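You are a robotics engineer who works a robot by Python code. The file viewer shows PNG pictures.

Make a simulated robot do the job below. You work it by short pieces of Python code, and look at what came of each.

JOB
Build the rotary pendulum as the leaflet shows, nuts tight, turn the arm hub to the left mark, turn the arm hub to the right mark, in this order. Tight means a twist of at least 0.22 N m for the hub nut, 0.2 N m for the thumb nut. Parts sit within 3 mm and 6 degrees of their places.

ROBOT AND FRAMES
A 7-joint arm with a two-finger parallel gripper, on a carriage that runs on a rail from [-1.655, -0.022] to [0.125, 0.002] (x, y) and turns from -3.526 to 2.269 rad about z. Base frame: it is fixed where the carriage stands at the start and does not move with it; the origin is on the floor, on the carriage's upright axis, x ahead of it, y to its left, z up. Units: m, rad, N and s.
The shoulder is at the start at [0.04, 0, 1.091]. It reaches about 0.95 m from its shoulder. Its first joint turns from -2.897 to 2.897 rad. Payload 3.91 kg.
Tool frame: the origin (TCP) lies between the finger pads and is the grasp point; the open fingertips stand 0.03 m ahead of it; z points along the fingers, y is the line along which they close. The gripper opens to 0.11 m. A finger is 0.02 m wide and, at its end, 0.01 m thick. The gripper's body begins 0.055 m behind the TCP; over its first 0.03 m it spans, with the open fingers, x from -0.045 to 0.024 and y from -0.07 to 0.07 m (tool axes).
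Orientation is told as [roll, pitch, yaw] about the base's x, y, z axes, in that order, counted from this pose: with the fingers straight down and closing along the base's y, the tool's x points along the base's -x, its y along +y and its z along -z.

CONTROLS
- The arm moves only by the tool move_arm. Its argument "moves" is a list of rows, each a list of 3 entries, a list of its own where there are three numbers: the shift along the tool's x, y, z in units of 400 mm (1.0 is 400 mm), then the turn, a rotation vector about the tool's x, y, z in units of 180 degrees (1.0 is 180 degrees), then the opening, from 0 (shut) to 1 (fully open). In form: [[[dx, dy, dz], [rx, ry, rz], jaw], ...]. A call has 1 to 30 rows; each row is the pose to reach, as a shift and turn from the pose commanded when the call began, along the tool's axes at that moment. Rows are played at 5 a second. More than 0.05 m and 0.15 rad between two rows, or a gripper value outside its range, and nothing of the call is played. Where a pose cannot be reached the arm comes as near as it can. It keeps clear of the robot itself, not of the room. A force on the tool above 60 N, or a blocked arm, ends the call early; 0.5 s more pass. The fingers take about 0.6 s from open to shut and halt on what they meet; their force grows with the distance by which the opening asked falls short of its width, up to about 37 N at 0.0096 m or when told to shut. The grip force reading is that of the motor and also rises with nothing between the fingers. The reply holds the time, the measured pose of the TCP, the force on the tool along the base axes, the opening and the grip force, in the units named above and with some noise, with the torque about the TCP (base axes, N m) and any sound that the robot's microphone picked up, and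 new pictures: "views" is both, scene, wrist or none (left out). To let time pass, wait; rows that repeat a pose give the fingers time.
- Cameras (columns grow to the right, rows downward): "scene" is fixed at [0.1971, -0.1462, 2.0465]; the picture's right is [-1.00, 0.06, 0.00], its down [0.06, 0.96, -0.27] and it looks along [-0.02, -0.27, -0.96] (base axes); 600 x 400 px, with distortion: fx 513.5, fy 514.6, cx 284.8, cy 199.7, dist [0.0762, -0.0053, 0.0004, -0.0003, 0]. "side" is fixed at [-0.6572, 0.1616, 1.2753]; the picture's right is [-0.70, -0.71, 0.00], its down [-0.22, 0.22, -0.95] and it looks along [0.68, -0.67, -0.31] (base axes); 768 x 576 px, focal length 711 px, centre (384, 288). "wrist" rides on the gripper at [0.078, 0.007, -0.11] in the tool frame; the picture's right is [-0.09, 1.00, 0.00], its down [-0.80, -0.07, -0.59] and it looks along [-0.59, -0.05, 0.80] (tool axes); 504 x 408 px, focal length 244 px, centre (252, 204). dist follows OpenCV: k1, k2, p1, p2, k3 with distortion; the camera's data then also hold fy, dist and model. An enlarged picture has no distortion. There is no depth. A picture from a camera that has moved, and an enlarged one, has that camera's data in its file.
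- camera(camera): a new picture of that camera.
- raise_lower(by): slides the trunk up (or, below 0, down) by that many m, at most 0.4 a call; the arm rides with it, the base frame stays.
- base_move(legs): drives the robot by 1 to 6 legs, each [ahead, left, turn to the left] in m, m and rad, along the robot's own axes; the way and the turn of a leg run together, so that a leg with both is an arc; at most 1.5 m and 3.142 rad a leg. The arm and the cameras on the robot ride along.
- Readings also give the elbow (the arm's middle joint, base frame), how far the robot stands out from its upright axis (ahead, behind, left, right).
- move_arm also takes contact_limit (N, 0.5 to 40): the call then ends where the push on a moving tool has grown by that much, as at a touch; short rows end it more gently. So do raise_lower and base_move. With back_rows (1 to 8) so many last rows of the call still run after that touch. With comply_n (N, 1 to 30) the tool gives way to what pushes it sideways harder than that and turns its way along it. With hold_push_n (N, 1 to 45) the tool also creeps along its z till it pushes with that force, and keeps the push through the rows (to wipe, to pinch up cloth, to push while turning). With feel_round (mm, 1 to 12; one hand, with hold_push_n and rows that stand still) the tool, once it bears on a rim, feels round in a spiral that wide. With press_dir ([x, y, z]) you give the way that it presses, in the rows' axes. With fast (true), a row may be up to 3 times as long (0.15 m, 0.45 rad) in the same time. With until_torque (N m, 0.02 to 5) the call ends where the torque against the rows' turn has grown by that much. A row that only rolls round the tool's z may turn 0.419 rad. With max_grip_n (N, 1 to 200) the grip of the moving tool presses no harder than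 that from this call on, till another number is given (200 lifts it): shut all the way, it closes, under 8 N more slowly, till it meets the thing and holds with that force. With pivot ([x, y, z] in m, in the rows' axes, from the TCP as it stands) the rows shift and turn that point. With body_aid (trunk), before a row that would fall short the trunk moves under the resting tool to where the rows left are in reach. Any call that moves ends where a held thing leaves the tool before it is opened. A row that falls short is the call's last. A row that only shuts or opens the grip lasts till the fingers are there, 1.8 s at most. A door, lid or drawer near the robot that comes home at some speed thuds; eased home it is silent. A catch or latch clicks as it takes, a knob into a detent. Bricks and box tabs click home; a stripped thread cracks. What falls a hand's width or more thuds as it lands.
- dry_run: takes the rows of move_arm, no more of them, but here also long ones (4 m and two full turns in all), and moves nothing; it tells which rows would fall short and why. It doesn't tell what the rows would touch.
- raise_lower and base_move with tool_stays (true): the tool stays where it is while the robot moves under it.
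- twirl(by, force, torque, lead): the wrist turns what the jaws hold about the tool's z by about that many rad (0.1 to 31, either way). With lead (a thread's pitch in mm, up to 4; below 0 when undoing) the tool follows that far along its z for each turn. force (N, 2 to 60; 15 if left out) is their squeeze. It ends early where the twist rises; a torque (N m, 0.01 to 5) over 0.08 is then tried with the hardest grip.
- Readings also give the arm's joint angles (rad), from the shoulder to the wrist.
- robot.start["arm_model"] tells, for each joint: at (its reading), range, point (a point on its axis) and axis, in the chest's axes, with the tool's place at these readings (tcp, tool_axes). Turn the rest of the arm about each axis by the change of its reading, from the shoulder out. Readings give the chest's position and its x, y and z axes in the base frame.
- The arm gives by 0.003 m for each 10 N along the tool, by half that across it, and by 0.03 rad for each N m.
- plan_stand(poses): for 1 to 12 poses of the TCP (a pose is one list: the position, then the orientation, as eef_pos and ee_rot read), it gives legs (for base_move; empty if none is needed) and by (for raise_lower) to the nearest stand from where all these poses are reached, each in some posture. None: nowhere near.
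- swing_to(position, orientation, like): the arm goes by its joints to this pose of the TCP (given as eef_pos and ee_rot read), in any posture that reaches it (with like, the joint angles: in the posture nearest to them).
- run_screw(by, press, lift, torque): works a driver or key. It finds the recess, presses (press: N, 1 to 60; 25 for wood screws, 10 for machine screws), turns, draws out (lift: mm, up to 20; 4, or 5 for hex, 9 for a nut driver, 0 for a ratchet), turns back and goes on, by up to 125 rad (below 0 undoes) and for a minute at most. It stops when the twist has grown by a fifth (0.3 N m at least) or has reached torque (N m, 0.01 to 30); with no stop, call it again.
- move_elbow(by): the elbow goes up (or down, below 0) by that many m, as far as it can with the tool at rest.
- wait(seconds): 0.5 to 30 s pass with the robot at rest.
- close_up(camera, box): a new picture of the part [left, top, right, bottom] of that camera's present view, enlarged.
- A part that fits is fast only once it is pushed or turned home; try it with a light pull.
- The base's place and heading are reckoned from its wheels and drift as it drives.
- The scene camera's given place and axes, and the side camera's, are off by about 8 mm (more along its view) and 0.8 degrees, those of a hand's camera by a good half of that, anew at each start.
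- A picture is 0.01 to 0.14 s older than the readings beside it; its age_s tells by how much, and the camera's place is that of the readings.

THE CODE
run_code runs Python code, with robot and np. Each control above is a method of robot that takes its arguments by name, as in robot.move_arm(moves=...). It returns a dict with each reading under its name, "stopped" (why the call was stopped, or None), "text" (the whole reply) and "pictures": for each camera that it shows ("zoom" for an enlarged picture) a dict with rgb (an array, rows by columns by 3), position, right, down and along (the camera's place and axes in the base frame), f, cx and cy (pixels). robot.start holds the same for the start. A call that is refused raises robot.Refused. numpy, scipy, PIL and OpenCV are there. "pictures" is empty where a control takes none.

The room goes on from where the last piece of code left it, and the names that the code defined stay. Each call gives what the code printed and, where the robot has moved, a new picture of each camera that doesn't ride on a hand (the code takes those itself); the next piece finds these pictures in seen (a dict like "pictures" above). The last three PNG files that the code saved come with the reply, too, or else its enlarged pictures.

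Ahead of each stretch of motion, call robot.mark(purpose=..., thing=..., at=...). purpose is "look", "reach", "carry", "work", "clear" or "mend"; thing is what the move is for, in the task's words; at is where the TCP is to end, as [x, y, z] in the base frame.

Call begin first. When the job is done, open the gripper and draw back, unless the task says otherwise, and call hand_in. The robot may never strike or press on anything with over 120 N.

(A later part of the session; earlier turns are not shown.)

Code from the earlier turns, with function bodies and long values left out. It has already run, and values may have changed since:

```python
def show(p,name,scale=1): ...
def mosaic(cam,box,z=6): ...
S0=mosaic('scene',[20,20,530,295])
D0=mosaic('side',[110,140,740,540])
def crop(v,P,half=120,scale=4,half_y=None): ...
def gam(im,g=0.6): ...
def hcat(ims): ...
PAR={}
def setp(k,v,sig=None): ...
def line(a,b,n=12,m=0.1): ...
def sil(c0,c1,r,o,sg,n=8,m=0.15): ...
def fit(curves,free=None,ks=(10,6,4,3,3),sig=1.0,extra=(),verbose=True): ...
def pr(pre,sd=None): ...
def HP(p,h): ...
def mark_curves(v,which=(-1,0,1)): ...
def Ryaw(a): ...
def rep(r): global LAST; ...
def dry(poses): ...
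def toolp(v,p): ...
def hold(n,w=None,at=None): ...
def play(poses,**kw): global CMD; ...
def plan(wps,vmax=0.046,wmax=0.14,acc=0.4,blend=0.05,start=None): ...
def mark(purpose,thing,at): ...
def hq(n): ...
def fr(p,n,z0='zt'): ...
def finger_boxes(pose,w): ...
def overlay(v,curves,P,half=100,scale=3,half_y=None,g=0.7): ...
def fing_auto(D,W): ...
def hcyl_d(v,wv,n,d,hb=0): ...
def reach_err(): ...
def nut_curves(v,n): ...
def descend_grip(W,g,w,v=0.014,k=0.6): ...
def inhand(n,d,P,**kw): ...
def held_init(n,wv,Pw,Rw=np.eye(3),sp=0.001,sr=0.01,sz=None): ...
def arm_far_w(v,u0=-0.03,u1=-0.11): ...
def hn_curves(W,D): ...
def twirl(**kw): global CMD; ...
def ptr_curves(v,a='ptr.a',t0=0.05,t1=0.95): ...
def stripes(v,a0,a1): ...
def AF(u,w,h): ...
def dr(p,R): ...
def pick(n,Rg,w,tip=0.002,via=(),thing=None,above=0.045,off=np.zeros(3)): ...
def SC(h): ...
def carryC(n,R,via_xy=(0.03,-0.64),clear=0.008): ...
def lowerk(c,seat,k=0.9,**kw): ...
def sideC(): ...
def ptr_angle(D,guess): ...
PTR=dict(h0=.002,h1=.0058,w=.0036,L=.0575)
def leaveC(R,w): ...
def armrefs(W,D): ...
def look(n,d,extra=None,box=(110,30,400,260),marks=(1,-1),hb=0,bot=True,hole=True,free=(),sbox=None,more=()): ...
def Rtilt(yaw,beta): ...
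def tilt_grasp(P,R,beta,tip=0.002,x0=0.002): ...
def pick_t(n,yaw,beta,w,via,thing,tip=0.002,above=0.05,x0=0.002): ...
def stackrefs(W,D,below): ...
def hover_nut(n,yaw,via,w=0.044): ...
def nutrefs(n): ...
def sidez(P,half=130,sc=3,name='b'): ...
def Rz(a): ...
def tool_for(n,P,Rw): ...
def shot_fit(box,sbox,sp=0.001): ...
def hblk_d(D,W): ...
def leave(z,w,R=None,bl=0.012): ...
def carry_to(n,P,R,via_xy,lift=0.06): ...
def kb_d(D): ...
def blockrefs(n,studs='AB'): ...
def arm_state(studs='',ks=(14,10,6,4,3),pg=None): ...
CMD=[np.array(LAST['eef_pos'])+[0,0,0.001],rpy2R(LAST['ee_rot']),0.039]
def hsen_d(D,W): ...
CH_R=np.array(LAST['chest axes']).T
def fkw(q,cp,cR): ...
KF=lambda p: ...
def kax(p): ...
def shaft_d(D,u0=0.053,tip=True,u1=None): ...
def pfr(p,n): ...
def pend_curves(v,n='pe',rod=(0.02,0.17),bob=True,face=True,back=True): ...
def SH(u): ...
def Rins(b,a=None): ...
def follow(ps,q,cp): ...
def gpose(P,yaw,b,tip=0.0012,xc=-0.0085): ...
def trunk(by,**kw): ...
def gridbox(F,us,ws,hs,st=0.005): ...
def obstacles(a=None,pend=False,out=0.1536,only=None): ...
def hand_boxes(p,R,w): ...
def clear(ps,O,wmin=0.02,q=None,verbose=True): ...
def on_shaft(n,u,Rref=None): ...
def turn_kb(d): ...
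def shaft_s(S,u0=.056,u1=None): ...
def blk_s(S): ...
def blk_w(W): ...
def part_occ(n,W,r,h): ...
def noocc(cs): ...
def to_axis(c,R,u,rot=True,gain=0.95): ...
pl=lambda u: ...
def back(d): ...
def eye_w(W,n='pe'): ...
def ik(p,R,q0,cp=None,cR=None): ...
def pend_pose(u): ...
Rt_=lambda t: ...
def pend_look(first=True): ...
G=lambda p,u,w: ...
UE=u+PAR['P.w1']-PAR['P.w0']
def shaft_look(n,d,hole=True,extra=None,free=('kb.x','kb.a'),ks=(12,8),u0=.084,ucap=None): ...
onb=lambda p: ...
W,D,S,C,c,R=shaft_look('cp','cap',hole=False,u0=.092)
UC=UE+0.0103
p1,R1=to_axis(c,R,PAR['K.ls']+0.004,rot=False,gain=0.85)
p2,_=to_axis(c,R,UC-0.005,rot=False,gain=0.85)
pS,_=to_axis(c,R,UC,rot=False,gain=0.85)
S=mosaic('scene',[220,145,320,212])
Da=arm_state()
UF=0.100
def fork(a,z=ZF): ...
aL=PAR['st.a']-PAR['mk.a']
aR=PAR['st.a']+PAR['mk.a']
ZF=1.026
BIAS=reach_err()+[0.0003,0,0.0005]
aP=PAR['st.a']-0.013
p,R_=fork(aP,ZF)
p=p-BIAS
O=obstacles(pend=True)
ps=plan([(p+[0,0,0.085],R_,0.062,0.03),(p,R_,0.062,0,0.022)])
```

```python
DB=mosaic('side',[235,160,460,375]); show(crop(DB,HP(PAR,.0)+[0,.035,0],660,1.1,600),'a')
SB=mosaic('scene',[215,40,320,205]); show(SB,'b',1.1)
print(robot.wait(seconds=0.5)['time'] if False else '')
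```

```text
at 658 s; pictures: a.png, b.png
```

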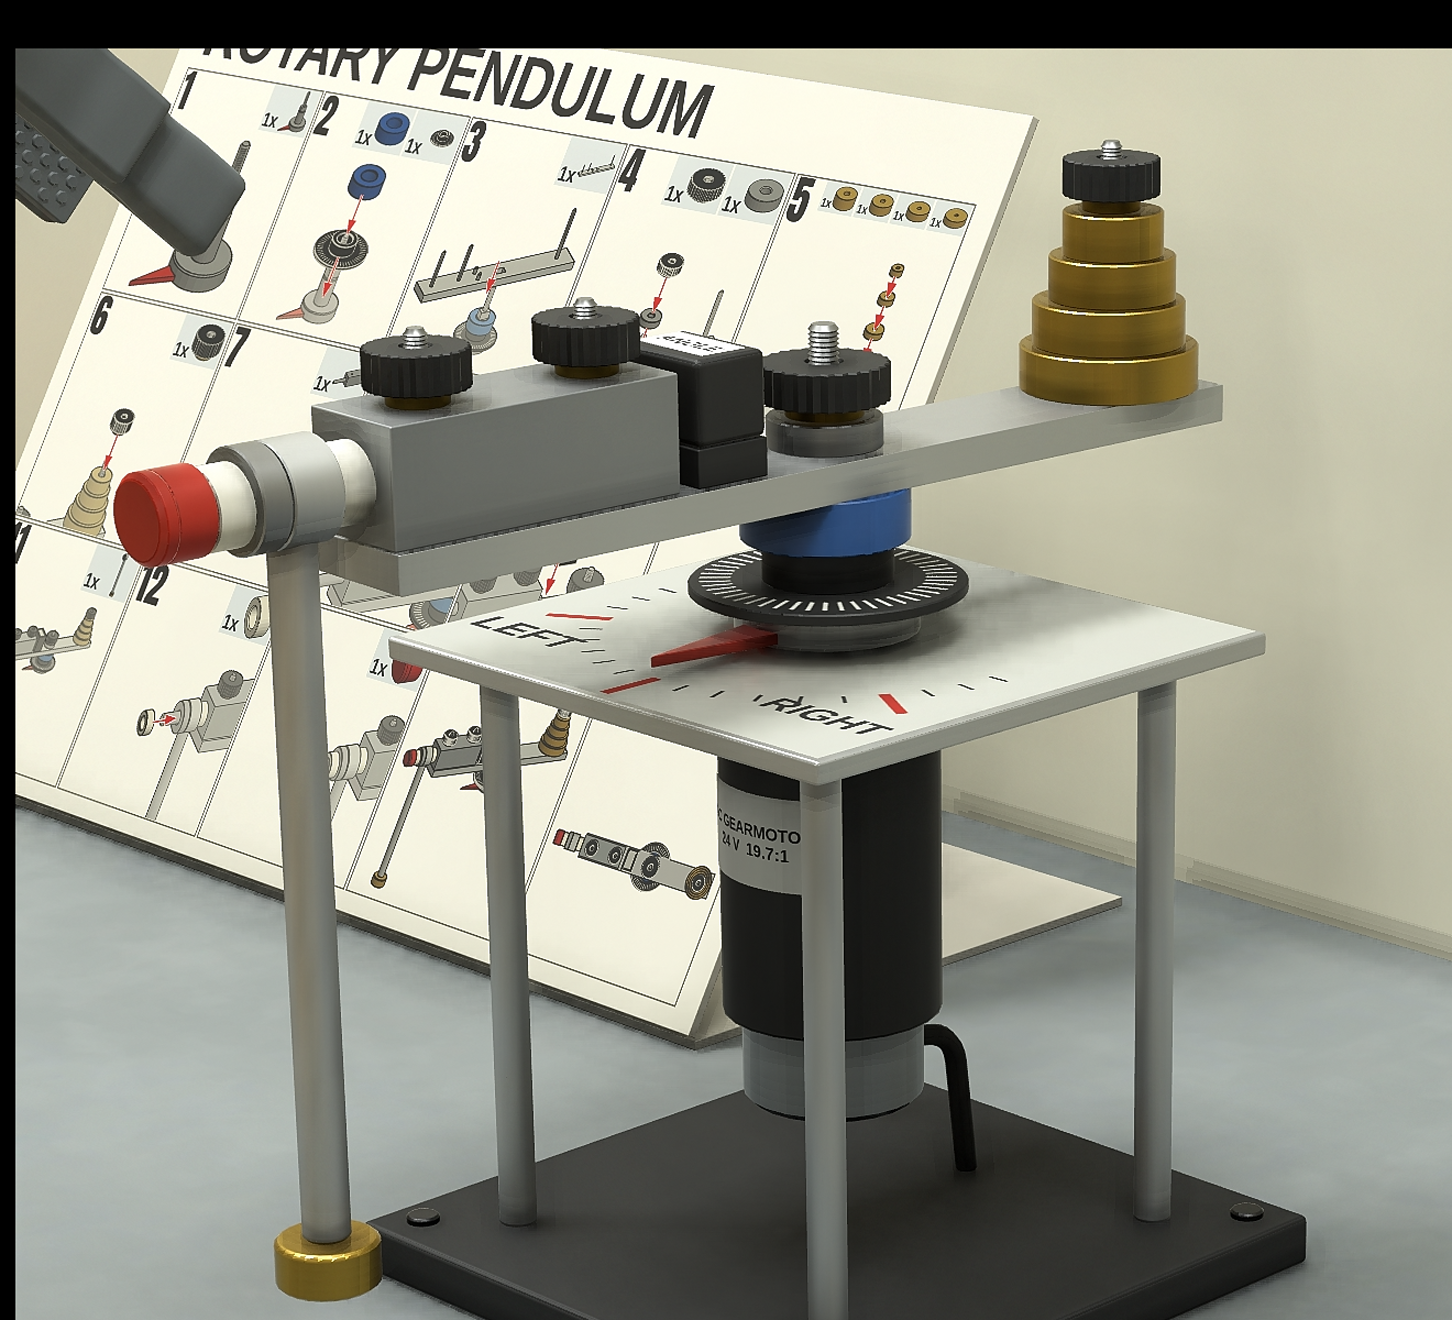

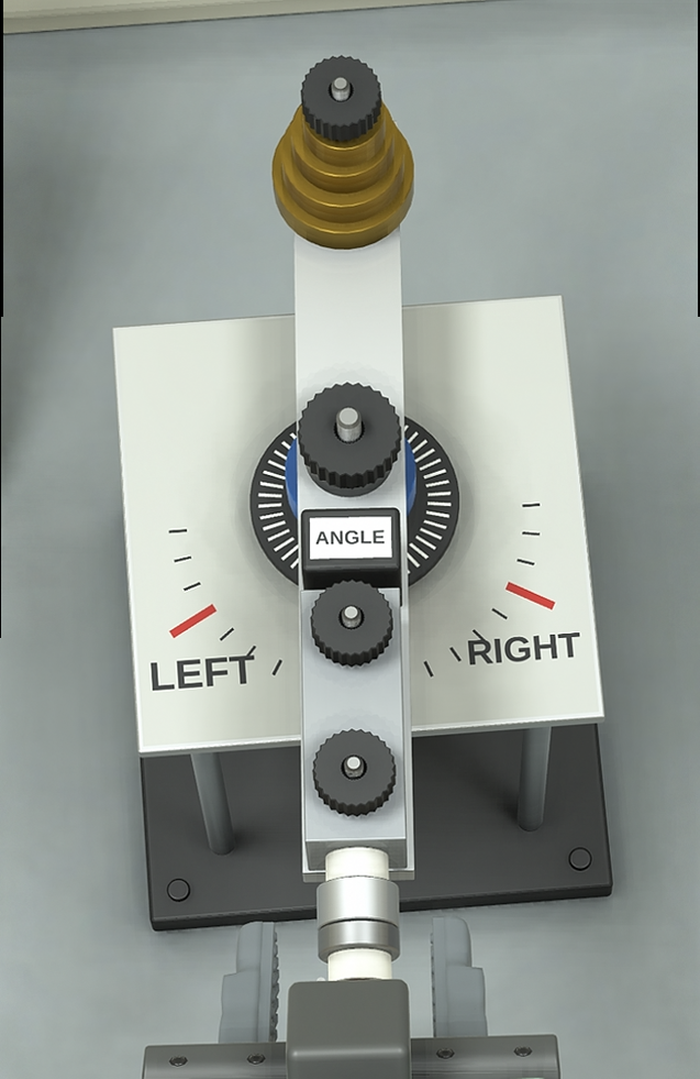

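```python
mark('reach','arm hub',p+BIAS)
play(ps)
W,D=shot_fit((110,30,400,260),[240,150,400,270])
C=mark_curves(W,(1,-1))+fing_auto(D,W)
sd=fit(C,free=lambda k:k.startswith(W['id']),ks=(12,8,5,3,3)); pr(W['id'],sd)
pt,Rt=toolp(W,PAR); print('tool-cmd',(pt-CMD[0])*1e3,'tool',pt,'angle-mark',np.arctan2(pt[1]-PAR['st.y'],pt[0]-PAR['st.x'])-PAR['st.a'])
show(hcat([overlay(W,C,pt+[0,0,-.03],520,0.85,470),overlay(D,C,pt+[0,0,-.02],250,1.6)]),'a')
```

```text
t=660.7 stop=None pos=[ 0.192 -0.527  1.024] rpy=[-0.005, 0.003, -1.572] F=[-0.1, 0.5, 0.1] T=[0.01, -0.02, -0.02] w=0.0614 g=0.2 q=[2.265, -0.892, 1.578, 1.592, 0.888, 1.553, -0.394] chest=0.9731
   off cmd mm [-2.8 -1.6 -6.9] mrad [ 3.  5. -3.]
   >> joints allow a turn about the tool's z of: [3.491, -2.967]
n 41 median |r| 0.16
V59_ {'e0': (0.1, 2.81), 'e1': (0.17, 3.15), 'e2': (0.11, 2.88), 'e3': (-2.41, 0.58), 'e4': (-1.41, 0.44), 'e5': (-6.27, 0.64)}
tool-cmd [-2.424 -1.399 -6.274] tool [ 0.192 -0.527  1.024] angle-mark 0.0002890406645874588
at 661 s; pictures: scene, side, a.png
```

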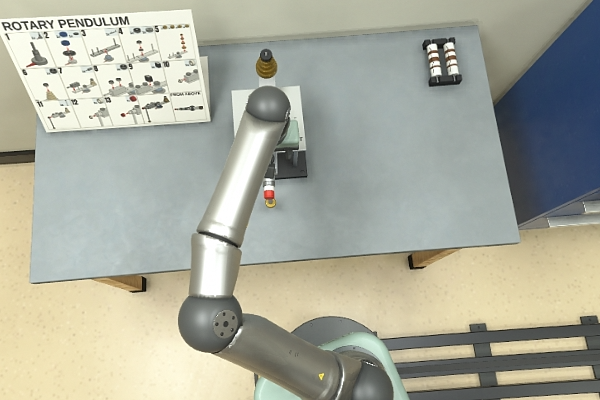

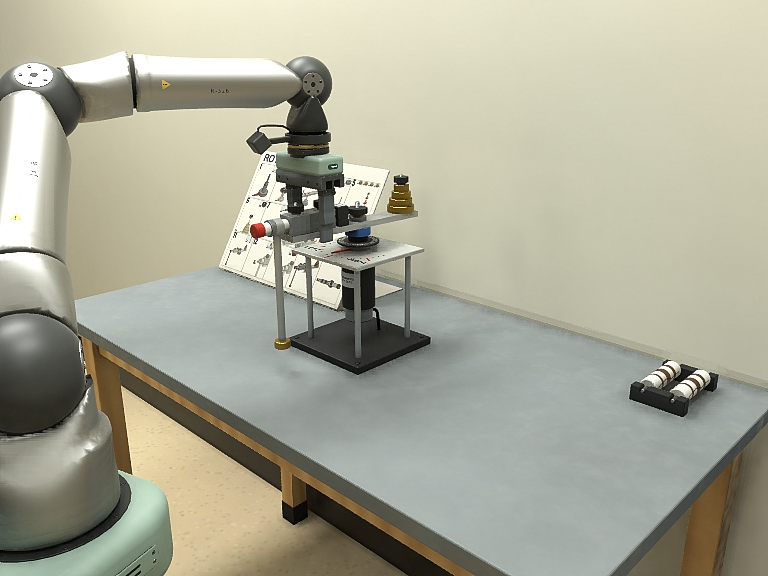

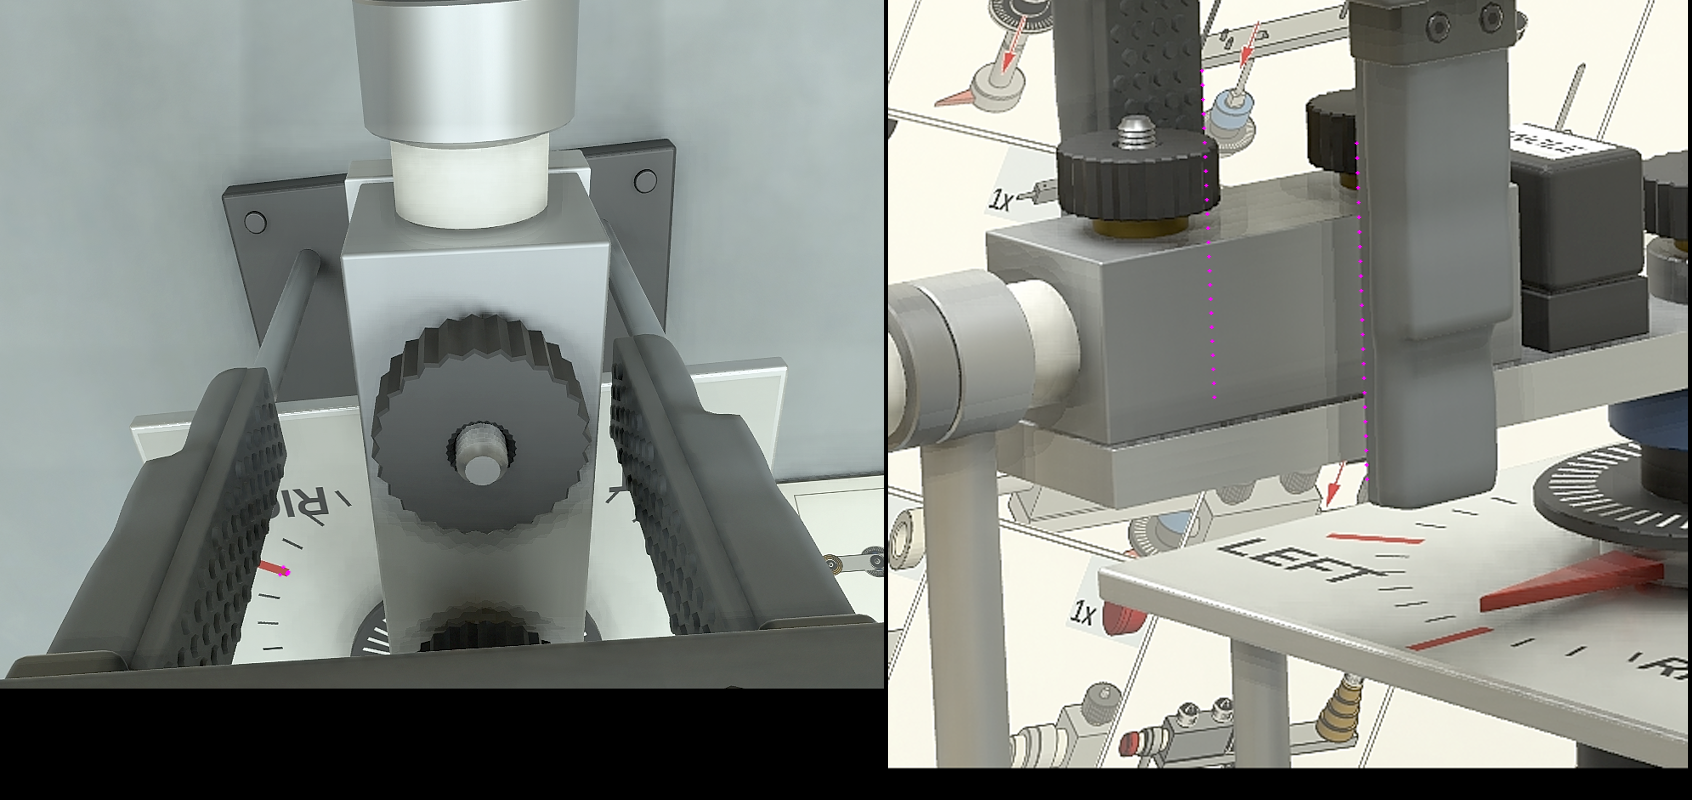

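```python
FA=lambda p:fr(p,'arm','arm.z')
setp('Q.w',0.0,0.001); setp('Q.uc',0.2025,0.002); setp('Q.h',0.0247,0.001); setp('Q.wc',0.0,0.001); setp('Q.uw',PAR['B.uC'],0.001)
def arm_all(v,bar=True,tip=True):
    ax=lambda p,u:FA(p)(u,p['Q.w'],p['Q.h']); wz=lambda p,h:FA(p)(p['Q.uw'],p['Q.wc'],h); cs=[]
    for s in (1,-1):
        if tip:
            cs.append((v,lambda p,o,s=s:sil(ax(p,p['Q.uc']-.014),ax(p,p['Q.uc']-.002),p['cap.r'],o,s,8,.1)))
            cs.append((v,lambda p,o,s=s:sil(ax(p,.156),ax(p,.177),p['P.re'],o,s,10,.1)))
        for i,n in enumerate(('w1','w2','w3','w4')): cs.append((v,lambda p,o,s=s,n=n,i=i:sil(wz(p,.010+.012*i),wz(p,.022+.012*i),p[n+'.r'],o,s),.7))
    if tip and v['cam']=='side':
        cs+=[(v,lambda p,o,s=s:sil(ax(p,p['Q.ur'])-[0,0,.016],ax(p,p['Q.ur'])-[0,0,.05],p['P.rr'],o,s,10,.05)) for s in (1,-1)]
    if bar and v['cam']=='scene': cs+=[(v,lambda p,o,s=s:line(FA(p)(-.025,s*p['B.hw'],p['B.t']),FA(p)(-.07,s*p['B.hw'],p['B.t']),12)) for s in (1,-1)]
    return cs
setp('Q.ur',0.1616,0.002); PAR['arm.a']=1.523
C=arm_all(DB)+arm_all(SB,tip=False)+[(SB,lambda p,o,s=s:line(FA(p)(.125,s*p['B.hw'],p['B.t']),FA(p)(.143,s*p['B.hw'],p['B.t']),8)) for s in (1,-1)]+[(SB,lambda p,o,s=s:sil(FA(p)(.156,p['Q.w'],p['Q.h']),FA(p)(.177,p['Q.w'],p['Q.h']),p['P.re'],o,s,10,.1)) for s in (1,-1)]
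sd=fit(C,free=lambda k:k.startswith('Q.') or k=='arm.a',ks=(10,7,5,3,3)); pr('Q.',sd); print('arm-mark before',PAR['arm.a']-PAR['st.a'],sd['arm.a'],'ptr',ptr_angle(DB,PAR['st.a'])+.0104-PAR['st.a'])
mark('work','arm hub',pt)
play(hold(1,0.051)+hold(1,0.043)+hold(2,0.0365))
def state(ag,pg,box=[235,160,480,300],ks=(20,12,8,5,3),bias=0.0104,**kw):
    D=mosaic('side',box); D['occ']=finger_boxes([CMD[0]+reach_err(),CMD[1]],LAST['width']); PAR['arm.a']=ag
    C=arm_all(D,**kw); sd=fit(C,free=['arm.a'],ks=ks); pa=ptr_angle(D,pg)+bias
    print('arm-centre %.4f (%.4f)  ptr-centre %.4f  arm-ptr %.4f'%(PAR['arm.a']-PAR['st.a'],sd['arm.a'],pa-PAR['st.a'],PAR['arm.a']-pa))
    show(overlay(D,C,HP(PAR,.045),720,1.05,380),'a'); return D,pa
D,pa=state(PAR['st.a']-0.012,PAR['st.a']-0.01)
```

```text
n 242 median |r| 0.44
Q. {'w': (-0.07, 0.2), 'uc': (202.5, 1.99), 'h': (24.51, 0.08), 'wc': (-0.4, 0.15), 'uw': (-100.04, 0.2), 'ur': (161.72, 0.14)}
arm-mark before -0.05673766142370895 0.0009051493194985681 ptr -0.020018646942027374
t=662.2 stop=None pos=[ 0.192 -0.527  1.023] rpy=[-0.004, 0.003, -1.57] F=[-0.3, 0.5, -0.1] T=[0.02, -0.04, 0.01] w=0.0369 g=0.1 q=[2.267, -0.892, 1.58, 1.59, 0.89, 1.553, -0.396] chest=0.9731
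   off cmd mm [-2.5 -2.  -7.2] mrad [ 3.  4. -1.]
   >> mean force: [1.11, 0.48, -0.25]
   >> joints allow a turn about the tool's z of: [3.491, -2.967]
n 110 median |r| 0.42
arm-centre -0.0090 (0.0007)  ptr-centre 0.0167  arm-ptr -0.0257
at 662 s; pictures: scene, side, a.png
```

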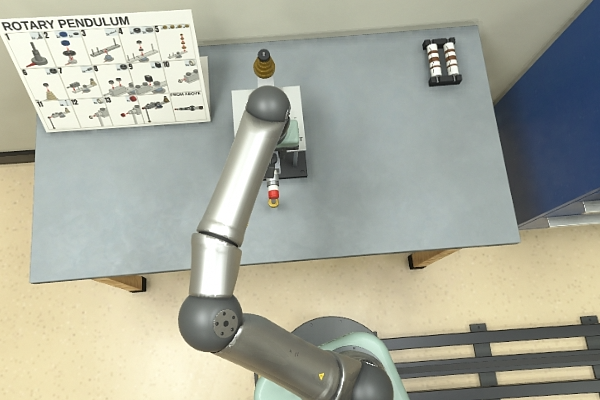

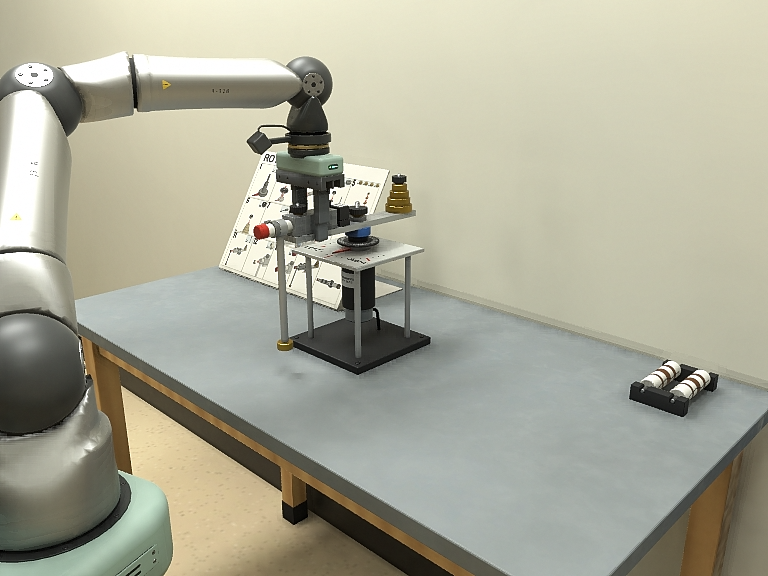

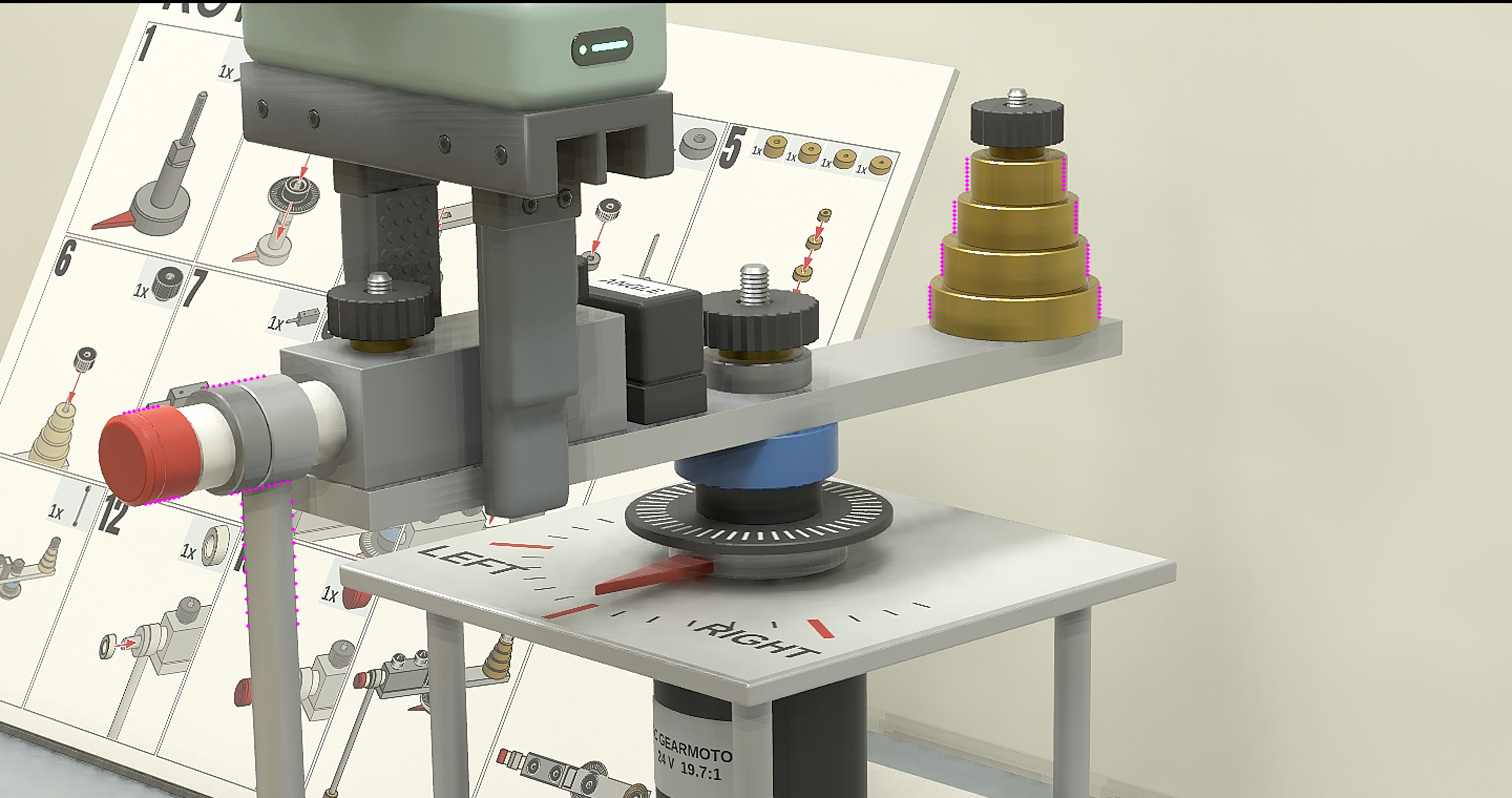

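```python
print(PTR)
tipP=HP(PAR,.004)+0.045*np.array([np.cos(PAR['st.a']),np.sin(PAR['st.a']),0])
show(np.vstack([hcat([crop(v,tipP,110,4,55)['rgb'] for v in (D0,DB)]),hcat([crop(v,tipP,110,4,55)['rgb'] for v in (Da,D)])]),'a')
show(crop(S0,tipP,130,3.5)['rgb'],'b')
```

```text
{'h0': 0.002, 'h1': 0.0058, 'w': 0.0036, 'L': 0.0575}
at 662 s; pictures: a.png, b.png
```

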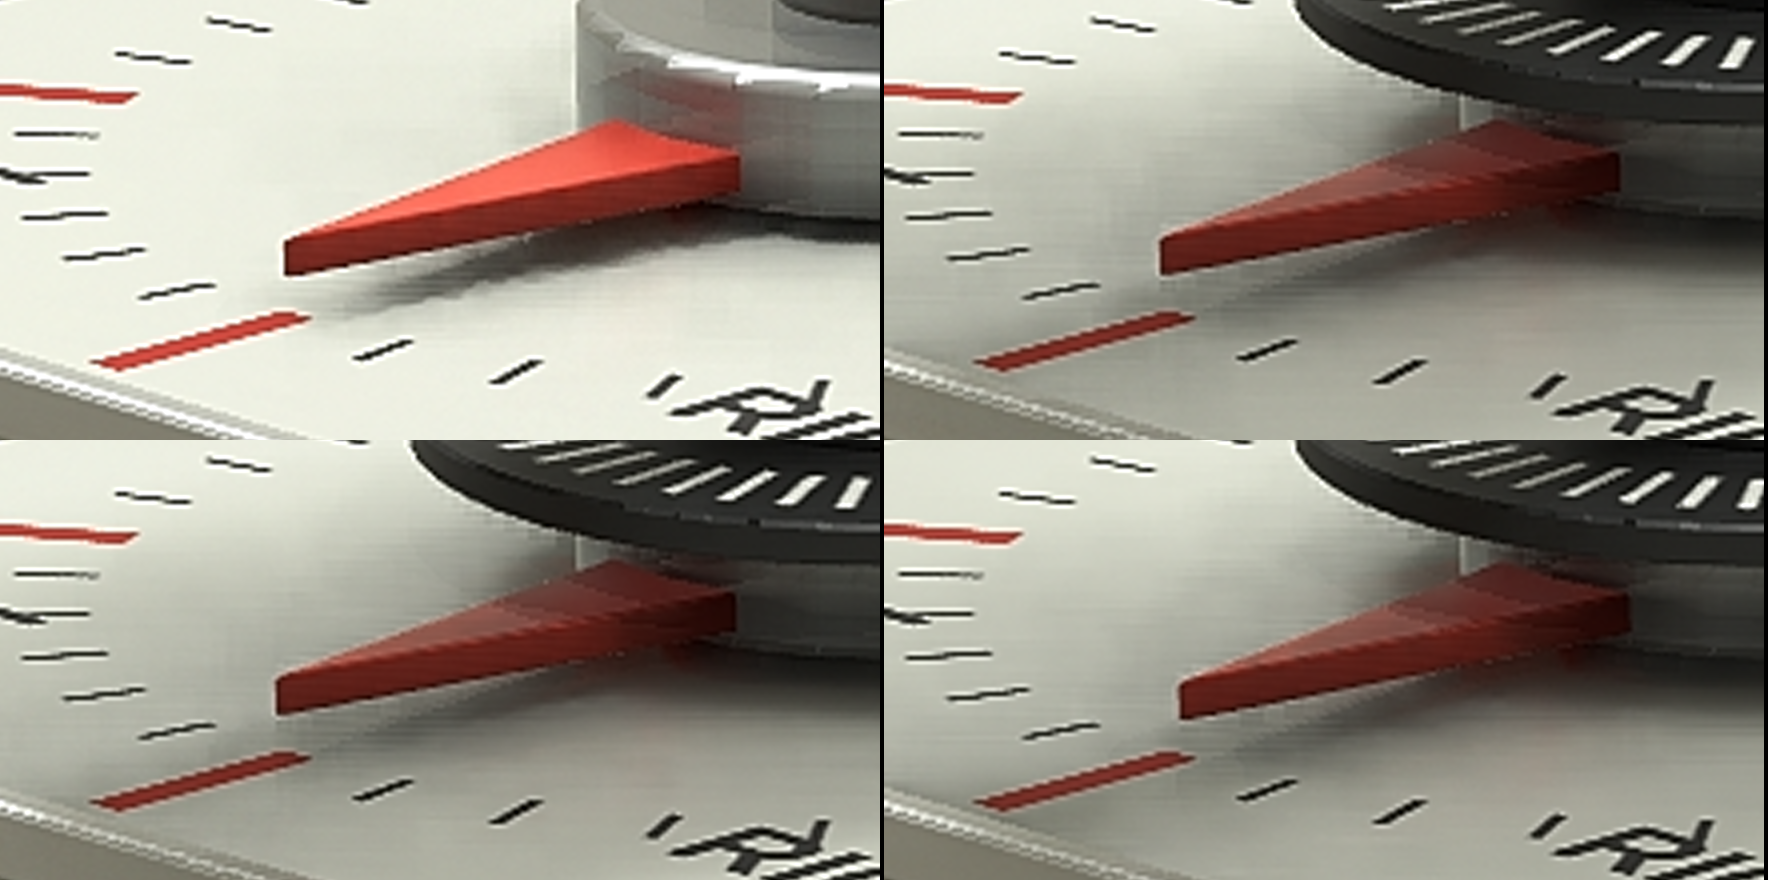

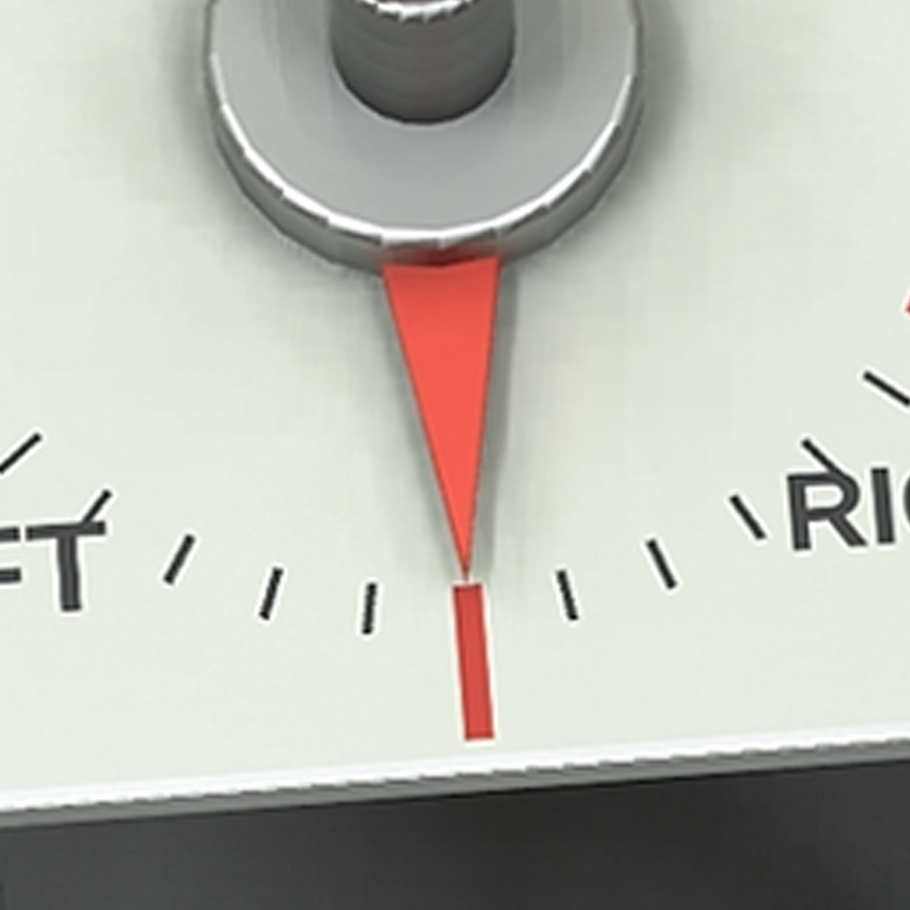

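```python
for k_,v_ in dict(L=.059,w=.0062,h0=.0035,h1=.006,a=PAR['st.a']).items(): setp('T.'+k_,v_,0.002 if k_!='a' else 1.0)
def TP(p,r,s,h):
    w=s*p['T.w']*(p['T.L']-r)/(p['T.L']-.023); a=p['T.a']
    return np.array([p['st.x']+r*np.cos(a)-w*np.sin(a),p['st.y']+r*np.sin(a)+w*np.cos(a),p['st.z']+p[h]])
def ptr_curves(v,r0=.036):
    o=np.array(v['position']); a=PAR['T.a']; d=o-HP(PAR,0); lat=-d[0]*np.sin(a)+d[1]*np.cos(a); near=1 if lat>0 else -1
    if v['cam']=='scene': return [(v,lambda p,o,s=s:line(TP(p,r0,s,'T.h1'),TP(p,p['T.L']-.003,s,'T.h1'),14)) for s in (1,-1)]
    return [(v,lambda p,o:line(TP(p,r0,near,'T.h0'),TP(p,p['T.L'],near,'T.h0'),14,.05)),(v,lambda p,o:line(TP(p,r0,-near,'T.h1'),TP(p,p['T.L'],-near,'T.h1'),14,.05)),(v,lambda p,o:line(TP(p,p['T.L'],0,'T.h0'),TP(p,p['T.L'],0,'T.h1'),5,.2),2)]
C=ptr_curves(D0,.028)+ptr_curves(S0,.028)
sd=fit(C,free=['T.L','T.w','T.h0','T.h1'],ks=(8,5,3,2)); pr('T.',sd)
def ptr2(v,g,ks=(8,5,3,2),**kw):
    PAR['T.a']=g; C=noocc(ptr_curves(v,**kw)); sd=fit(C,free=['T.a'],ks=ks,verbose=False); return PAR['T.a'],C
ims=[]
for v in (D0,DB,Da,D):
    a,C=ptr2(v,PAR['st.a']); print(round(a-PAR['st.a'],4)); ims.append(overlay(v,C,tipP,110,4,55))
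show(np.vstack([hcat(ims[:2]),hcat(ims[2:])]),'a')
```

```text
n 61 median |r| 0.11
T. {'L': (59.62, 0.09), 'w': (6.75, 0.28), 'h0': (2.9, 0.15), 'h1': (5.48, 0.16), 'a': 1585.59}
0.0
-0.0138
-0.0138
0.0196
at 662 s; pictures: a.png
```

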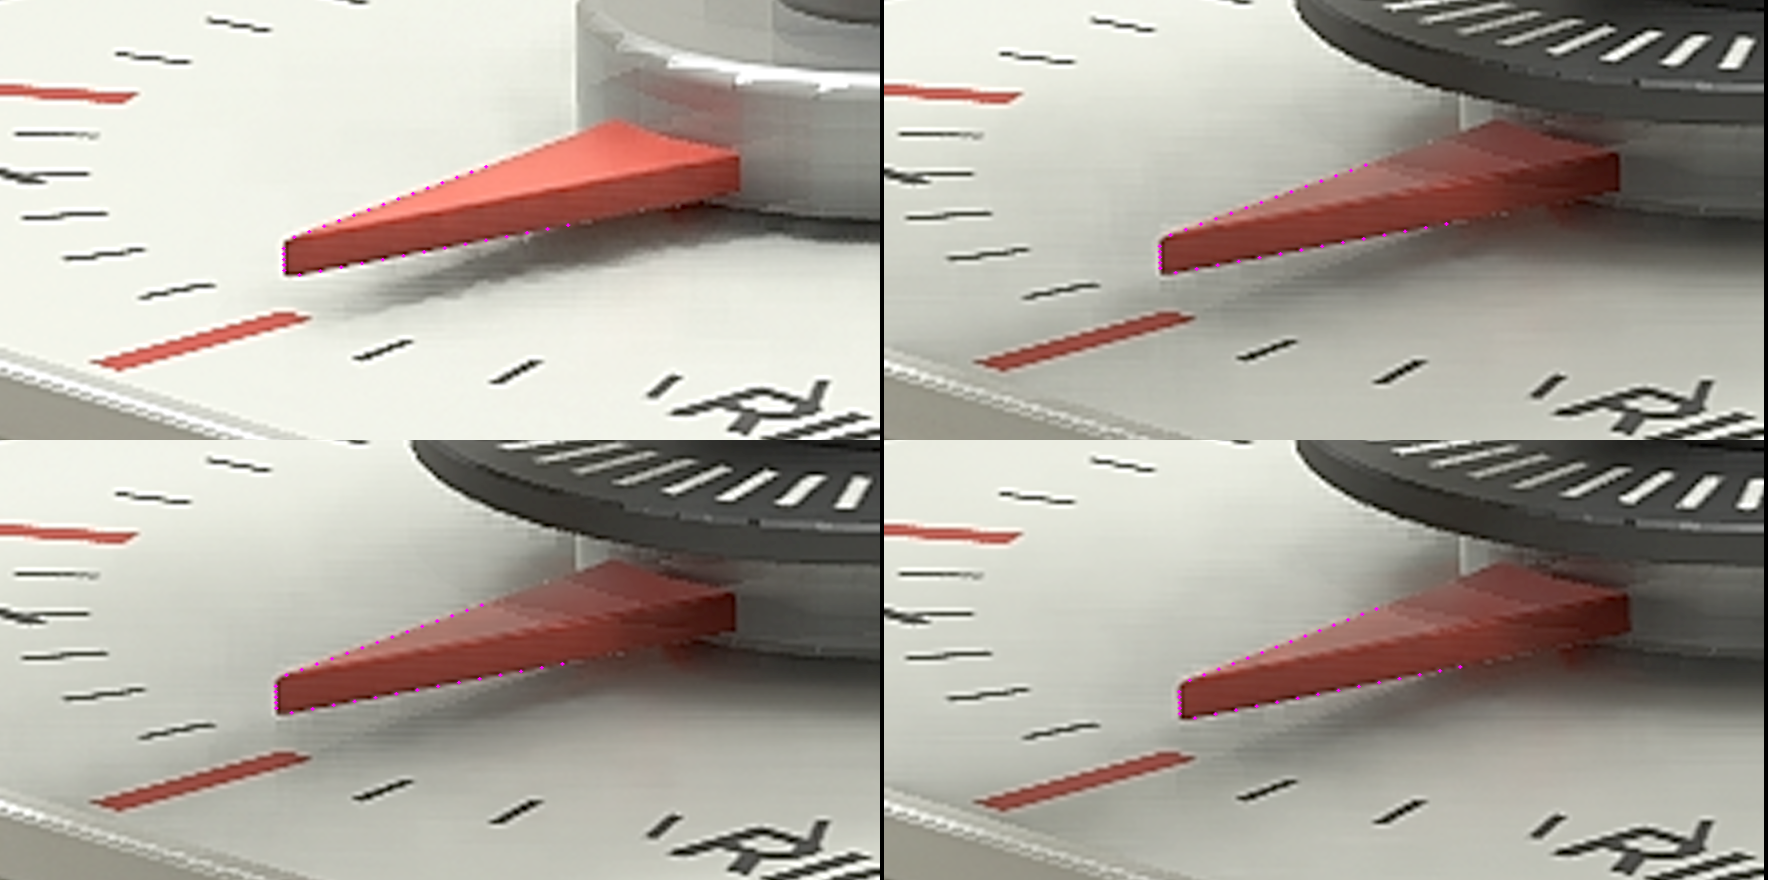

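```python
BIAS=np.array([-0.0024,-0.0016,-0.0065]); CEN=np.array([PAR['st.x'],PAR['st.y'],0])-BIAS*[1,1,0]
def swing(das,w=None):
    out=[]
    for d in das: out.append((CEN+Rz(d)@(CMD[0]-CEN),Rz(d)@CMD[1],CMD[2] if w is None else w))
    return out
def handang(): e=np.array(LAST['eef_pos']); return np.arctan2(e[1]-PAR['st.y'],e[0]-PAR['st.x'])-PAR['st.a']
def state(ag,pg,box=[235,160,480,300],ks=(20,12,8,5,3),**kw):
    D=mosaic('side',box); D['occ']=finger_boxes([CMD[0]+reach_err(),CMD[1]],LAST['width']); PAR['arm.a']=PAR['st.a']+ag
    C=arm_all(D,**kw); sd=fit(C,free=['arm.a'],ks=ks,verbose=False); pa,Cp=ptr2(D,PAR['st.a']+pg)
    print('hand %.4f arm %.4f (%.4f)  ptr %.4f  arm-ptr %.4f'%(handang(),PAR['arm.a']-PAR['st.a'],sd['arm.a'],pa-PAR['st.a'],PAR['arm.a']-pa))
    show(overlay(D,C+Cp,HP(PAR,.045),720,1.05,380),'a'); show(overlay(D,Cp,TP(PAR,.05,0,'T.h0'),110,4,70),'b'); return D,pa
ps=swing([0.035,0.07]); mark('work','arm hub',ps[-1][0]+BIAS)
play(ps)
D,pa=state(0.06,0.075)
```

```text
t=663.0 stop=None pos=[ 0.188 -0.527  1.025] rpy=[0.002, 0.001, -1.5] F=[3.0, -0.1, -1.4] T=[-0.03, -0.05, 0.0] w=0.037 g=1.2 q=[2.274, -0.874, 1.592, 1.595, 0.876, 1.541, -0.468] chest=0.9731
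   off cmd mm [ 0.1 -1.8 -6. ] mrad [ 1.1 -1.9 -1. ]
   >> joints allow a turn about the tool's z of: [3.665, -2.967]
hand 0.0449 arm 0.0453 (0.0007)  ptr 0.0472  arm-ptr -0.0018
at 663 s; pictures: scene, side, a.png, b.png
```

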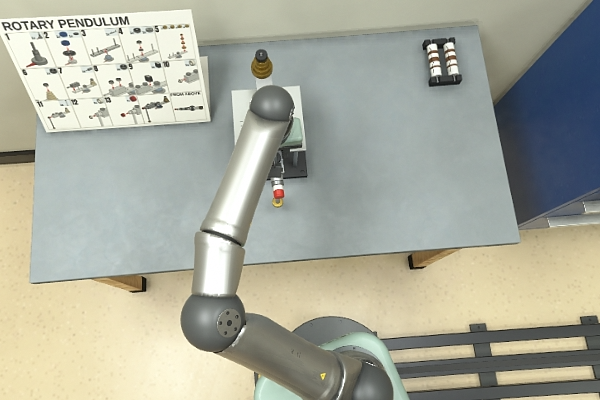

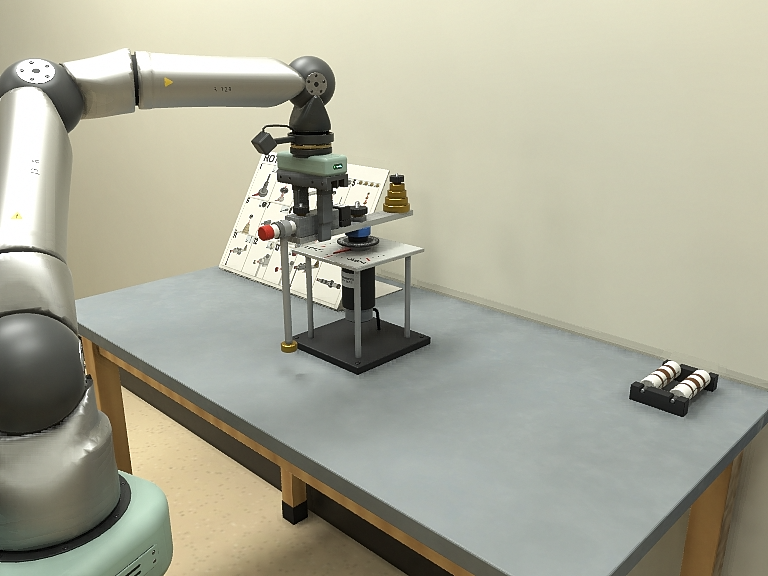

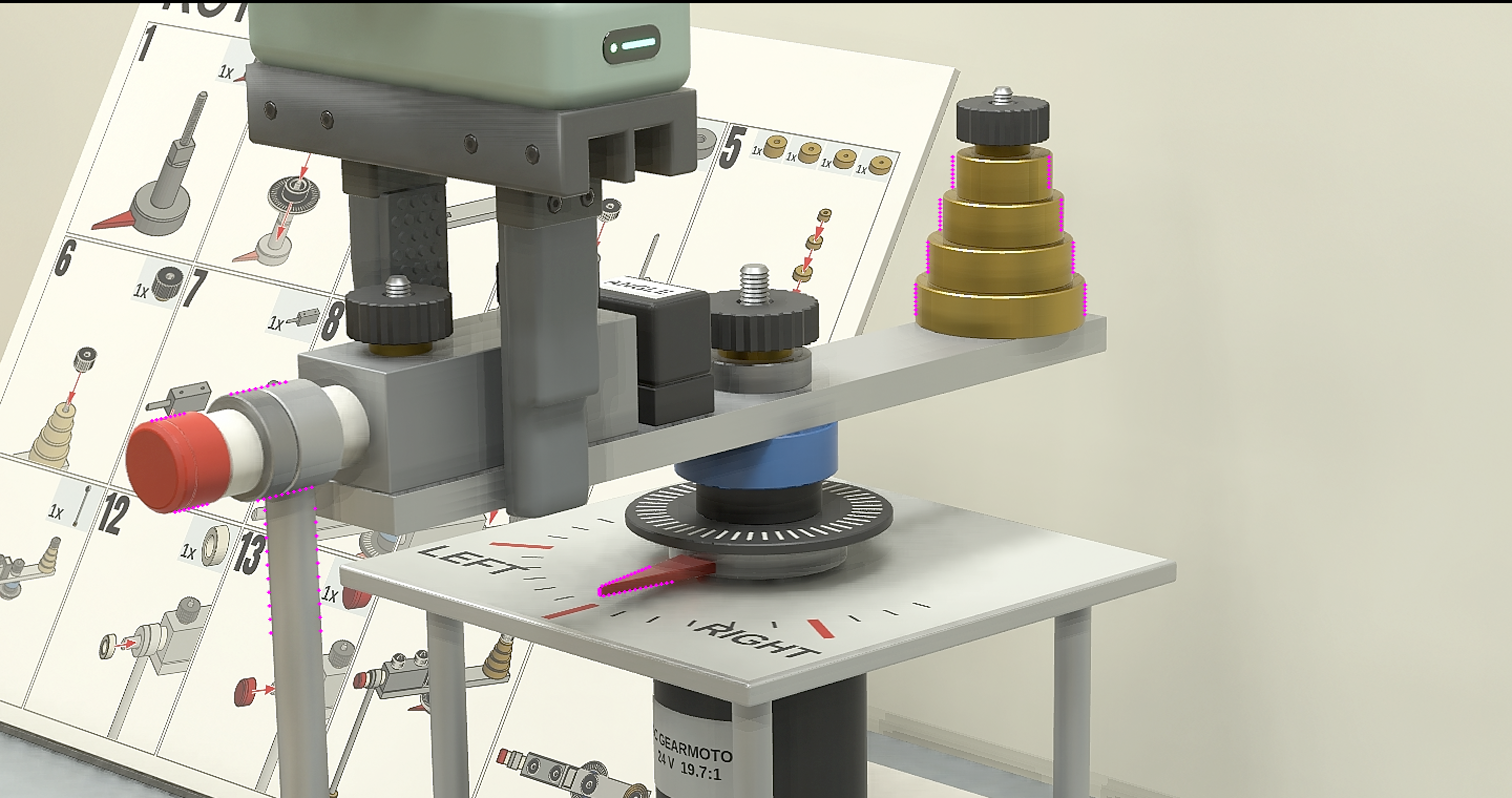

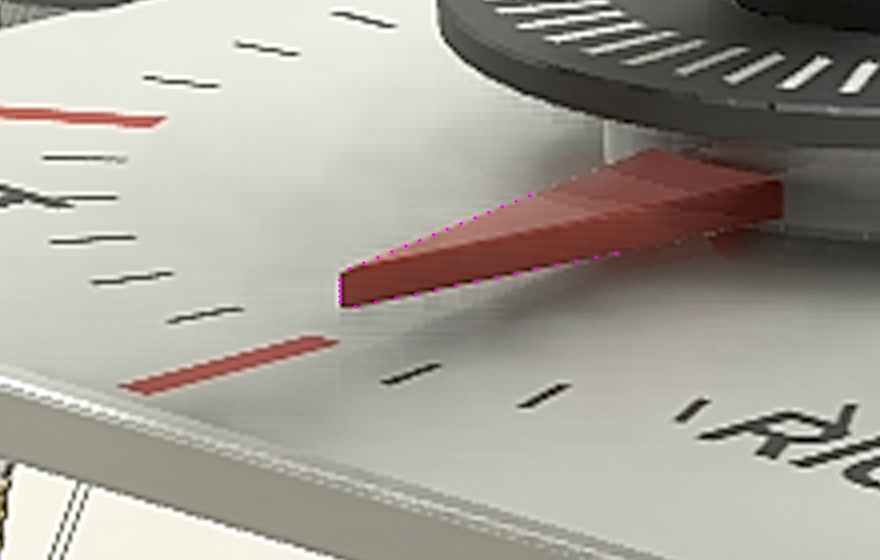

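```python
rep(robot.wait(seconds=1.5))
def cmdang(): d=CMD[0]-CEN; return np.arctan2(d[1],d[0])-PAR['st.a']
def smooth(total,N,ramp=4):
    t=np.arange(N)+0.5; v=np.minimum(1,np.minimum(t,N-t)/ramp); v=np.sin(v*np.pi/2)**2; return total*np.cumsum(v)/v.sum()
print(cmdang())
ps=swing(smooth(-1.100-cmdang(),19)); dry(ps)
mark('work','arm hub',ps[-1][0]+BIAS)
play(ps,) 
D,pa=state(-1.085,-1.04,tip=False)
```

```text
t=664.8 stop=None pos=[ 0.186 -0.527  1.025] rpy=[0.002, 0.001, -1.499] F=[-0.6, -0.3, 0.0] T=[0.0, -0.02, -0.02] w=0.0368 g=0.1 q=[2.276, -0.873, 1.592, 1.595, 0.873, 1.543, -0.471] chest=0.9731
   off cmd mm [-1.1 -1.9 -5.9] mrad [ 1.1 -1.9 -0. ]
   >> mean force: [0.69, 0.28, -0.52]
0.07008179782445256
19 rows: every row is in reach
t=668.9 stop=None pos=[ 0.283 -0.579  1.025] rpy=[-0.008, -0.003, -2.664] F=[-0.4, 3.0, 0.8] T=[0.1, 0.04, 0.0] w=0.0373 g=2.1 q=[2.372, -1.093, 1.534, 1.237, 1.117, 1.756, 0.887] chest=0.9728
   off cmd mm [-2.   0.2 -5.7] mrad [5.7 6.3 5.1]
   >> joints allow a turn about the tool's z of: [2.094, -4.189]
hand -1.0865 arm -1.0809 (0.0038)  ptr -1.0290  arm-ptr -0.0519
at 669 s; pictures: scene, side, a.png, b.png
```

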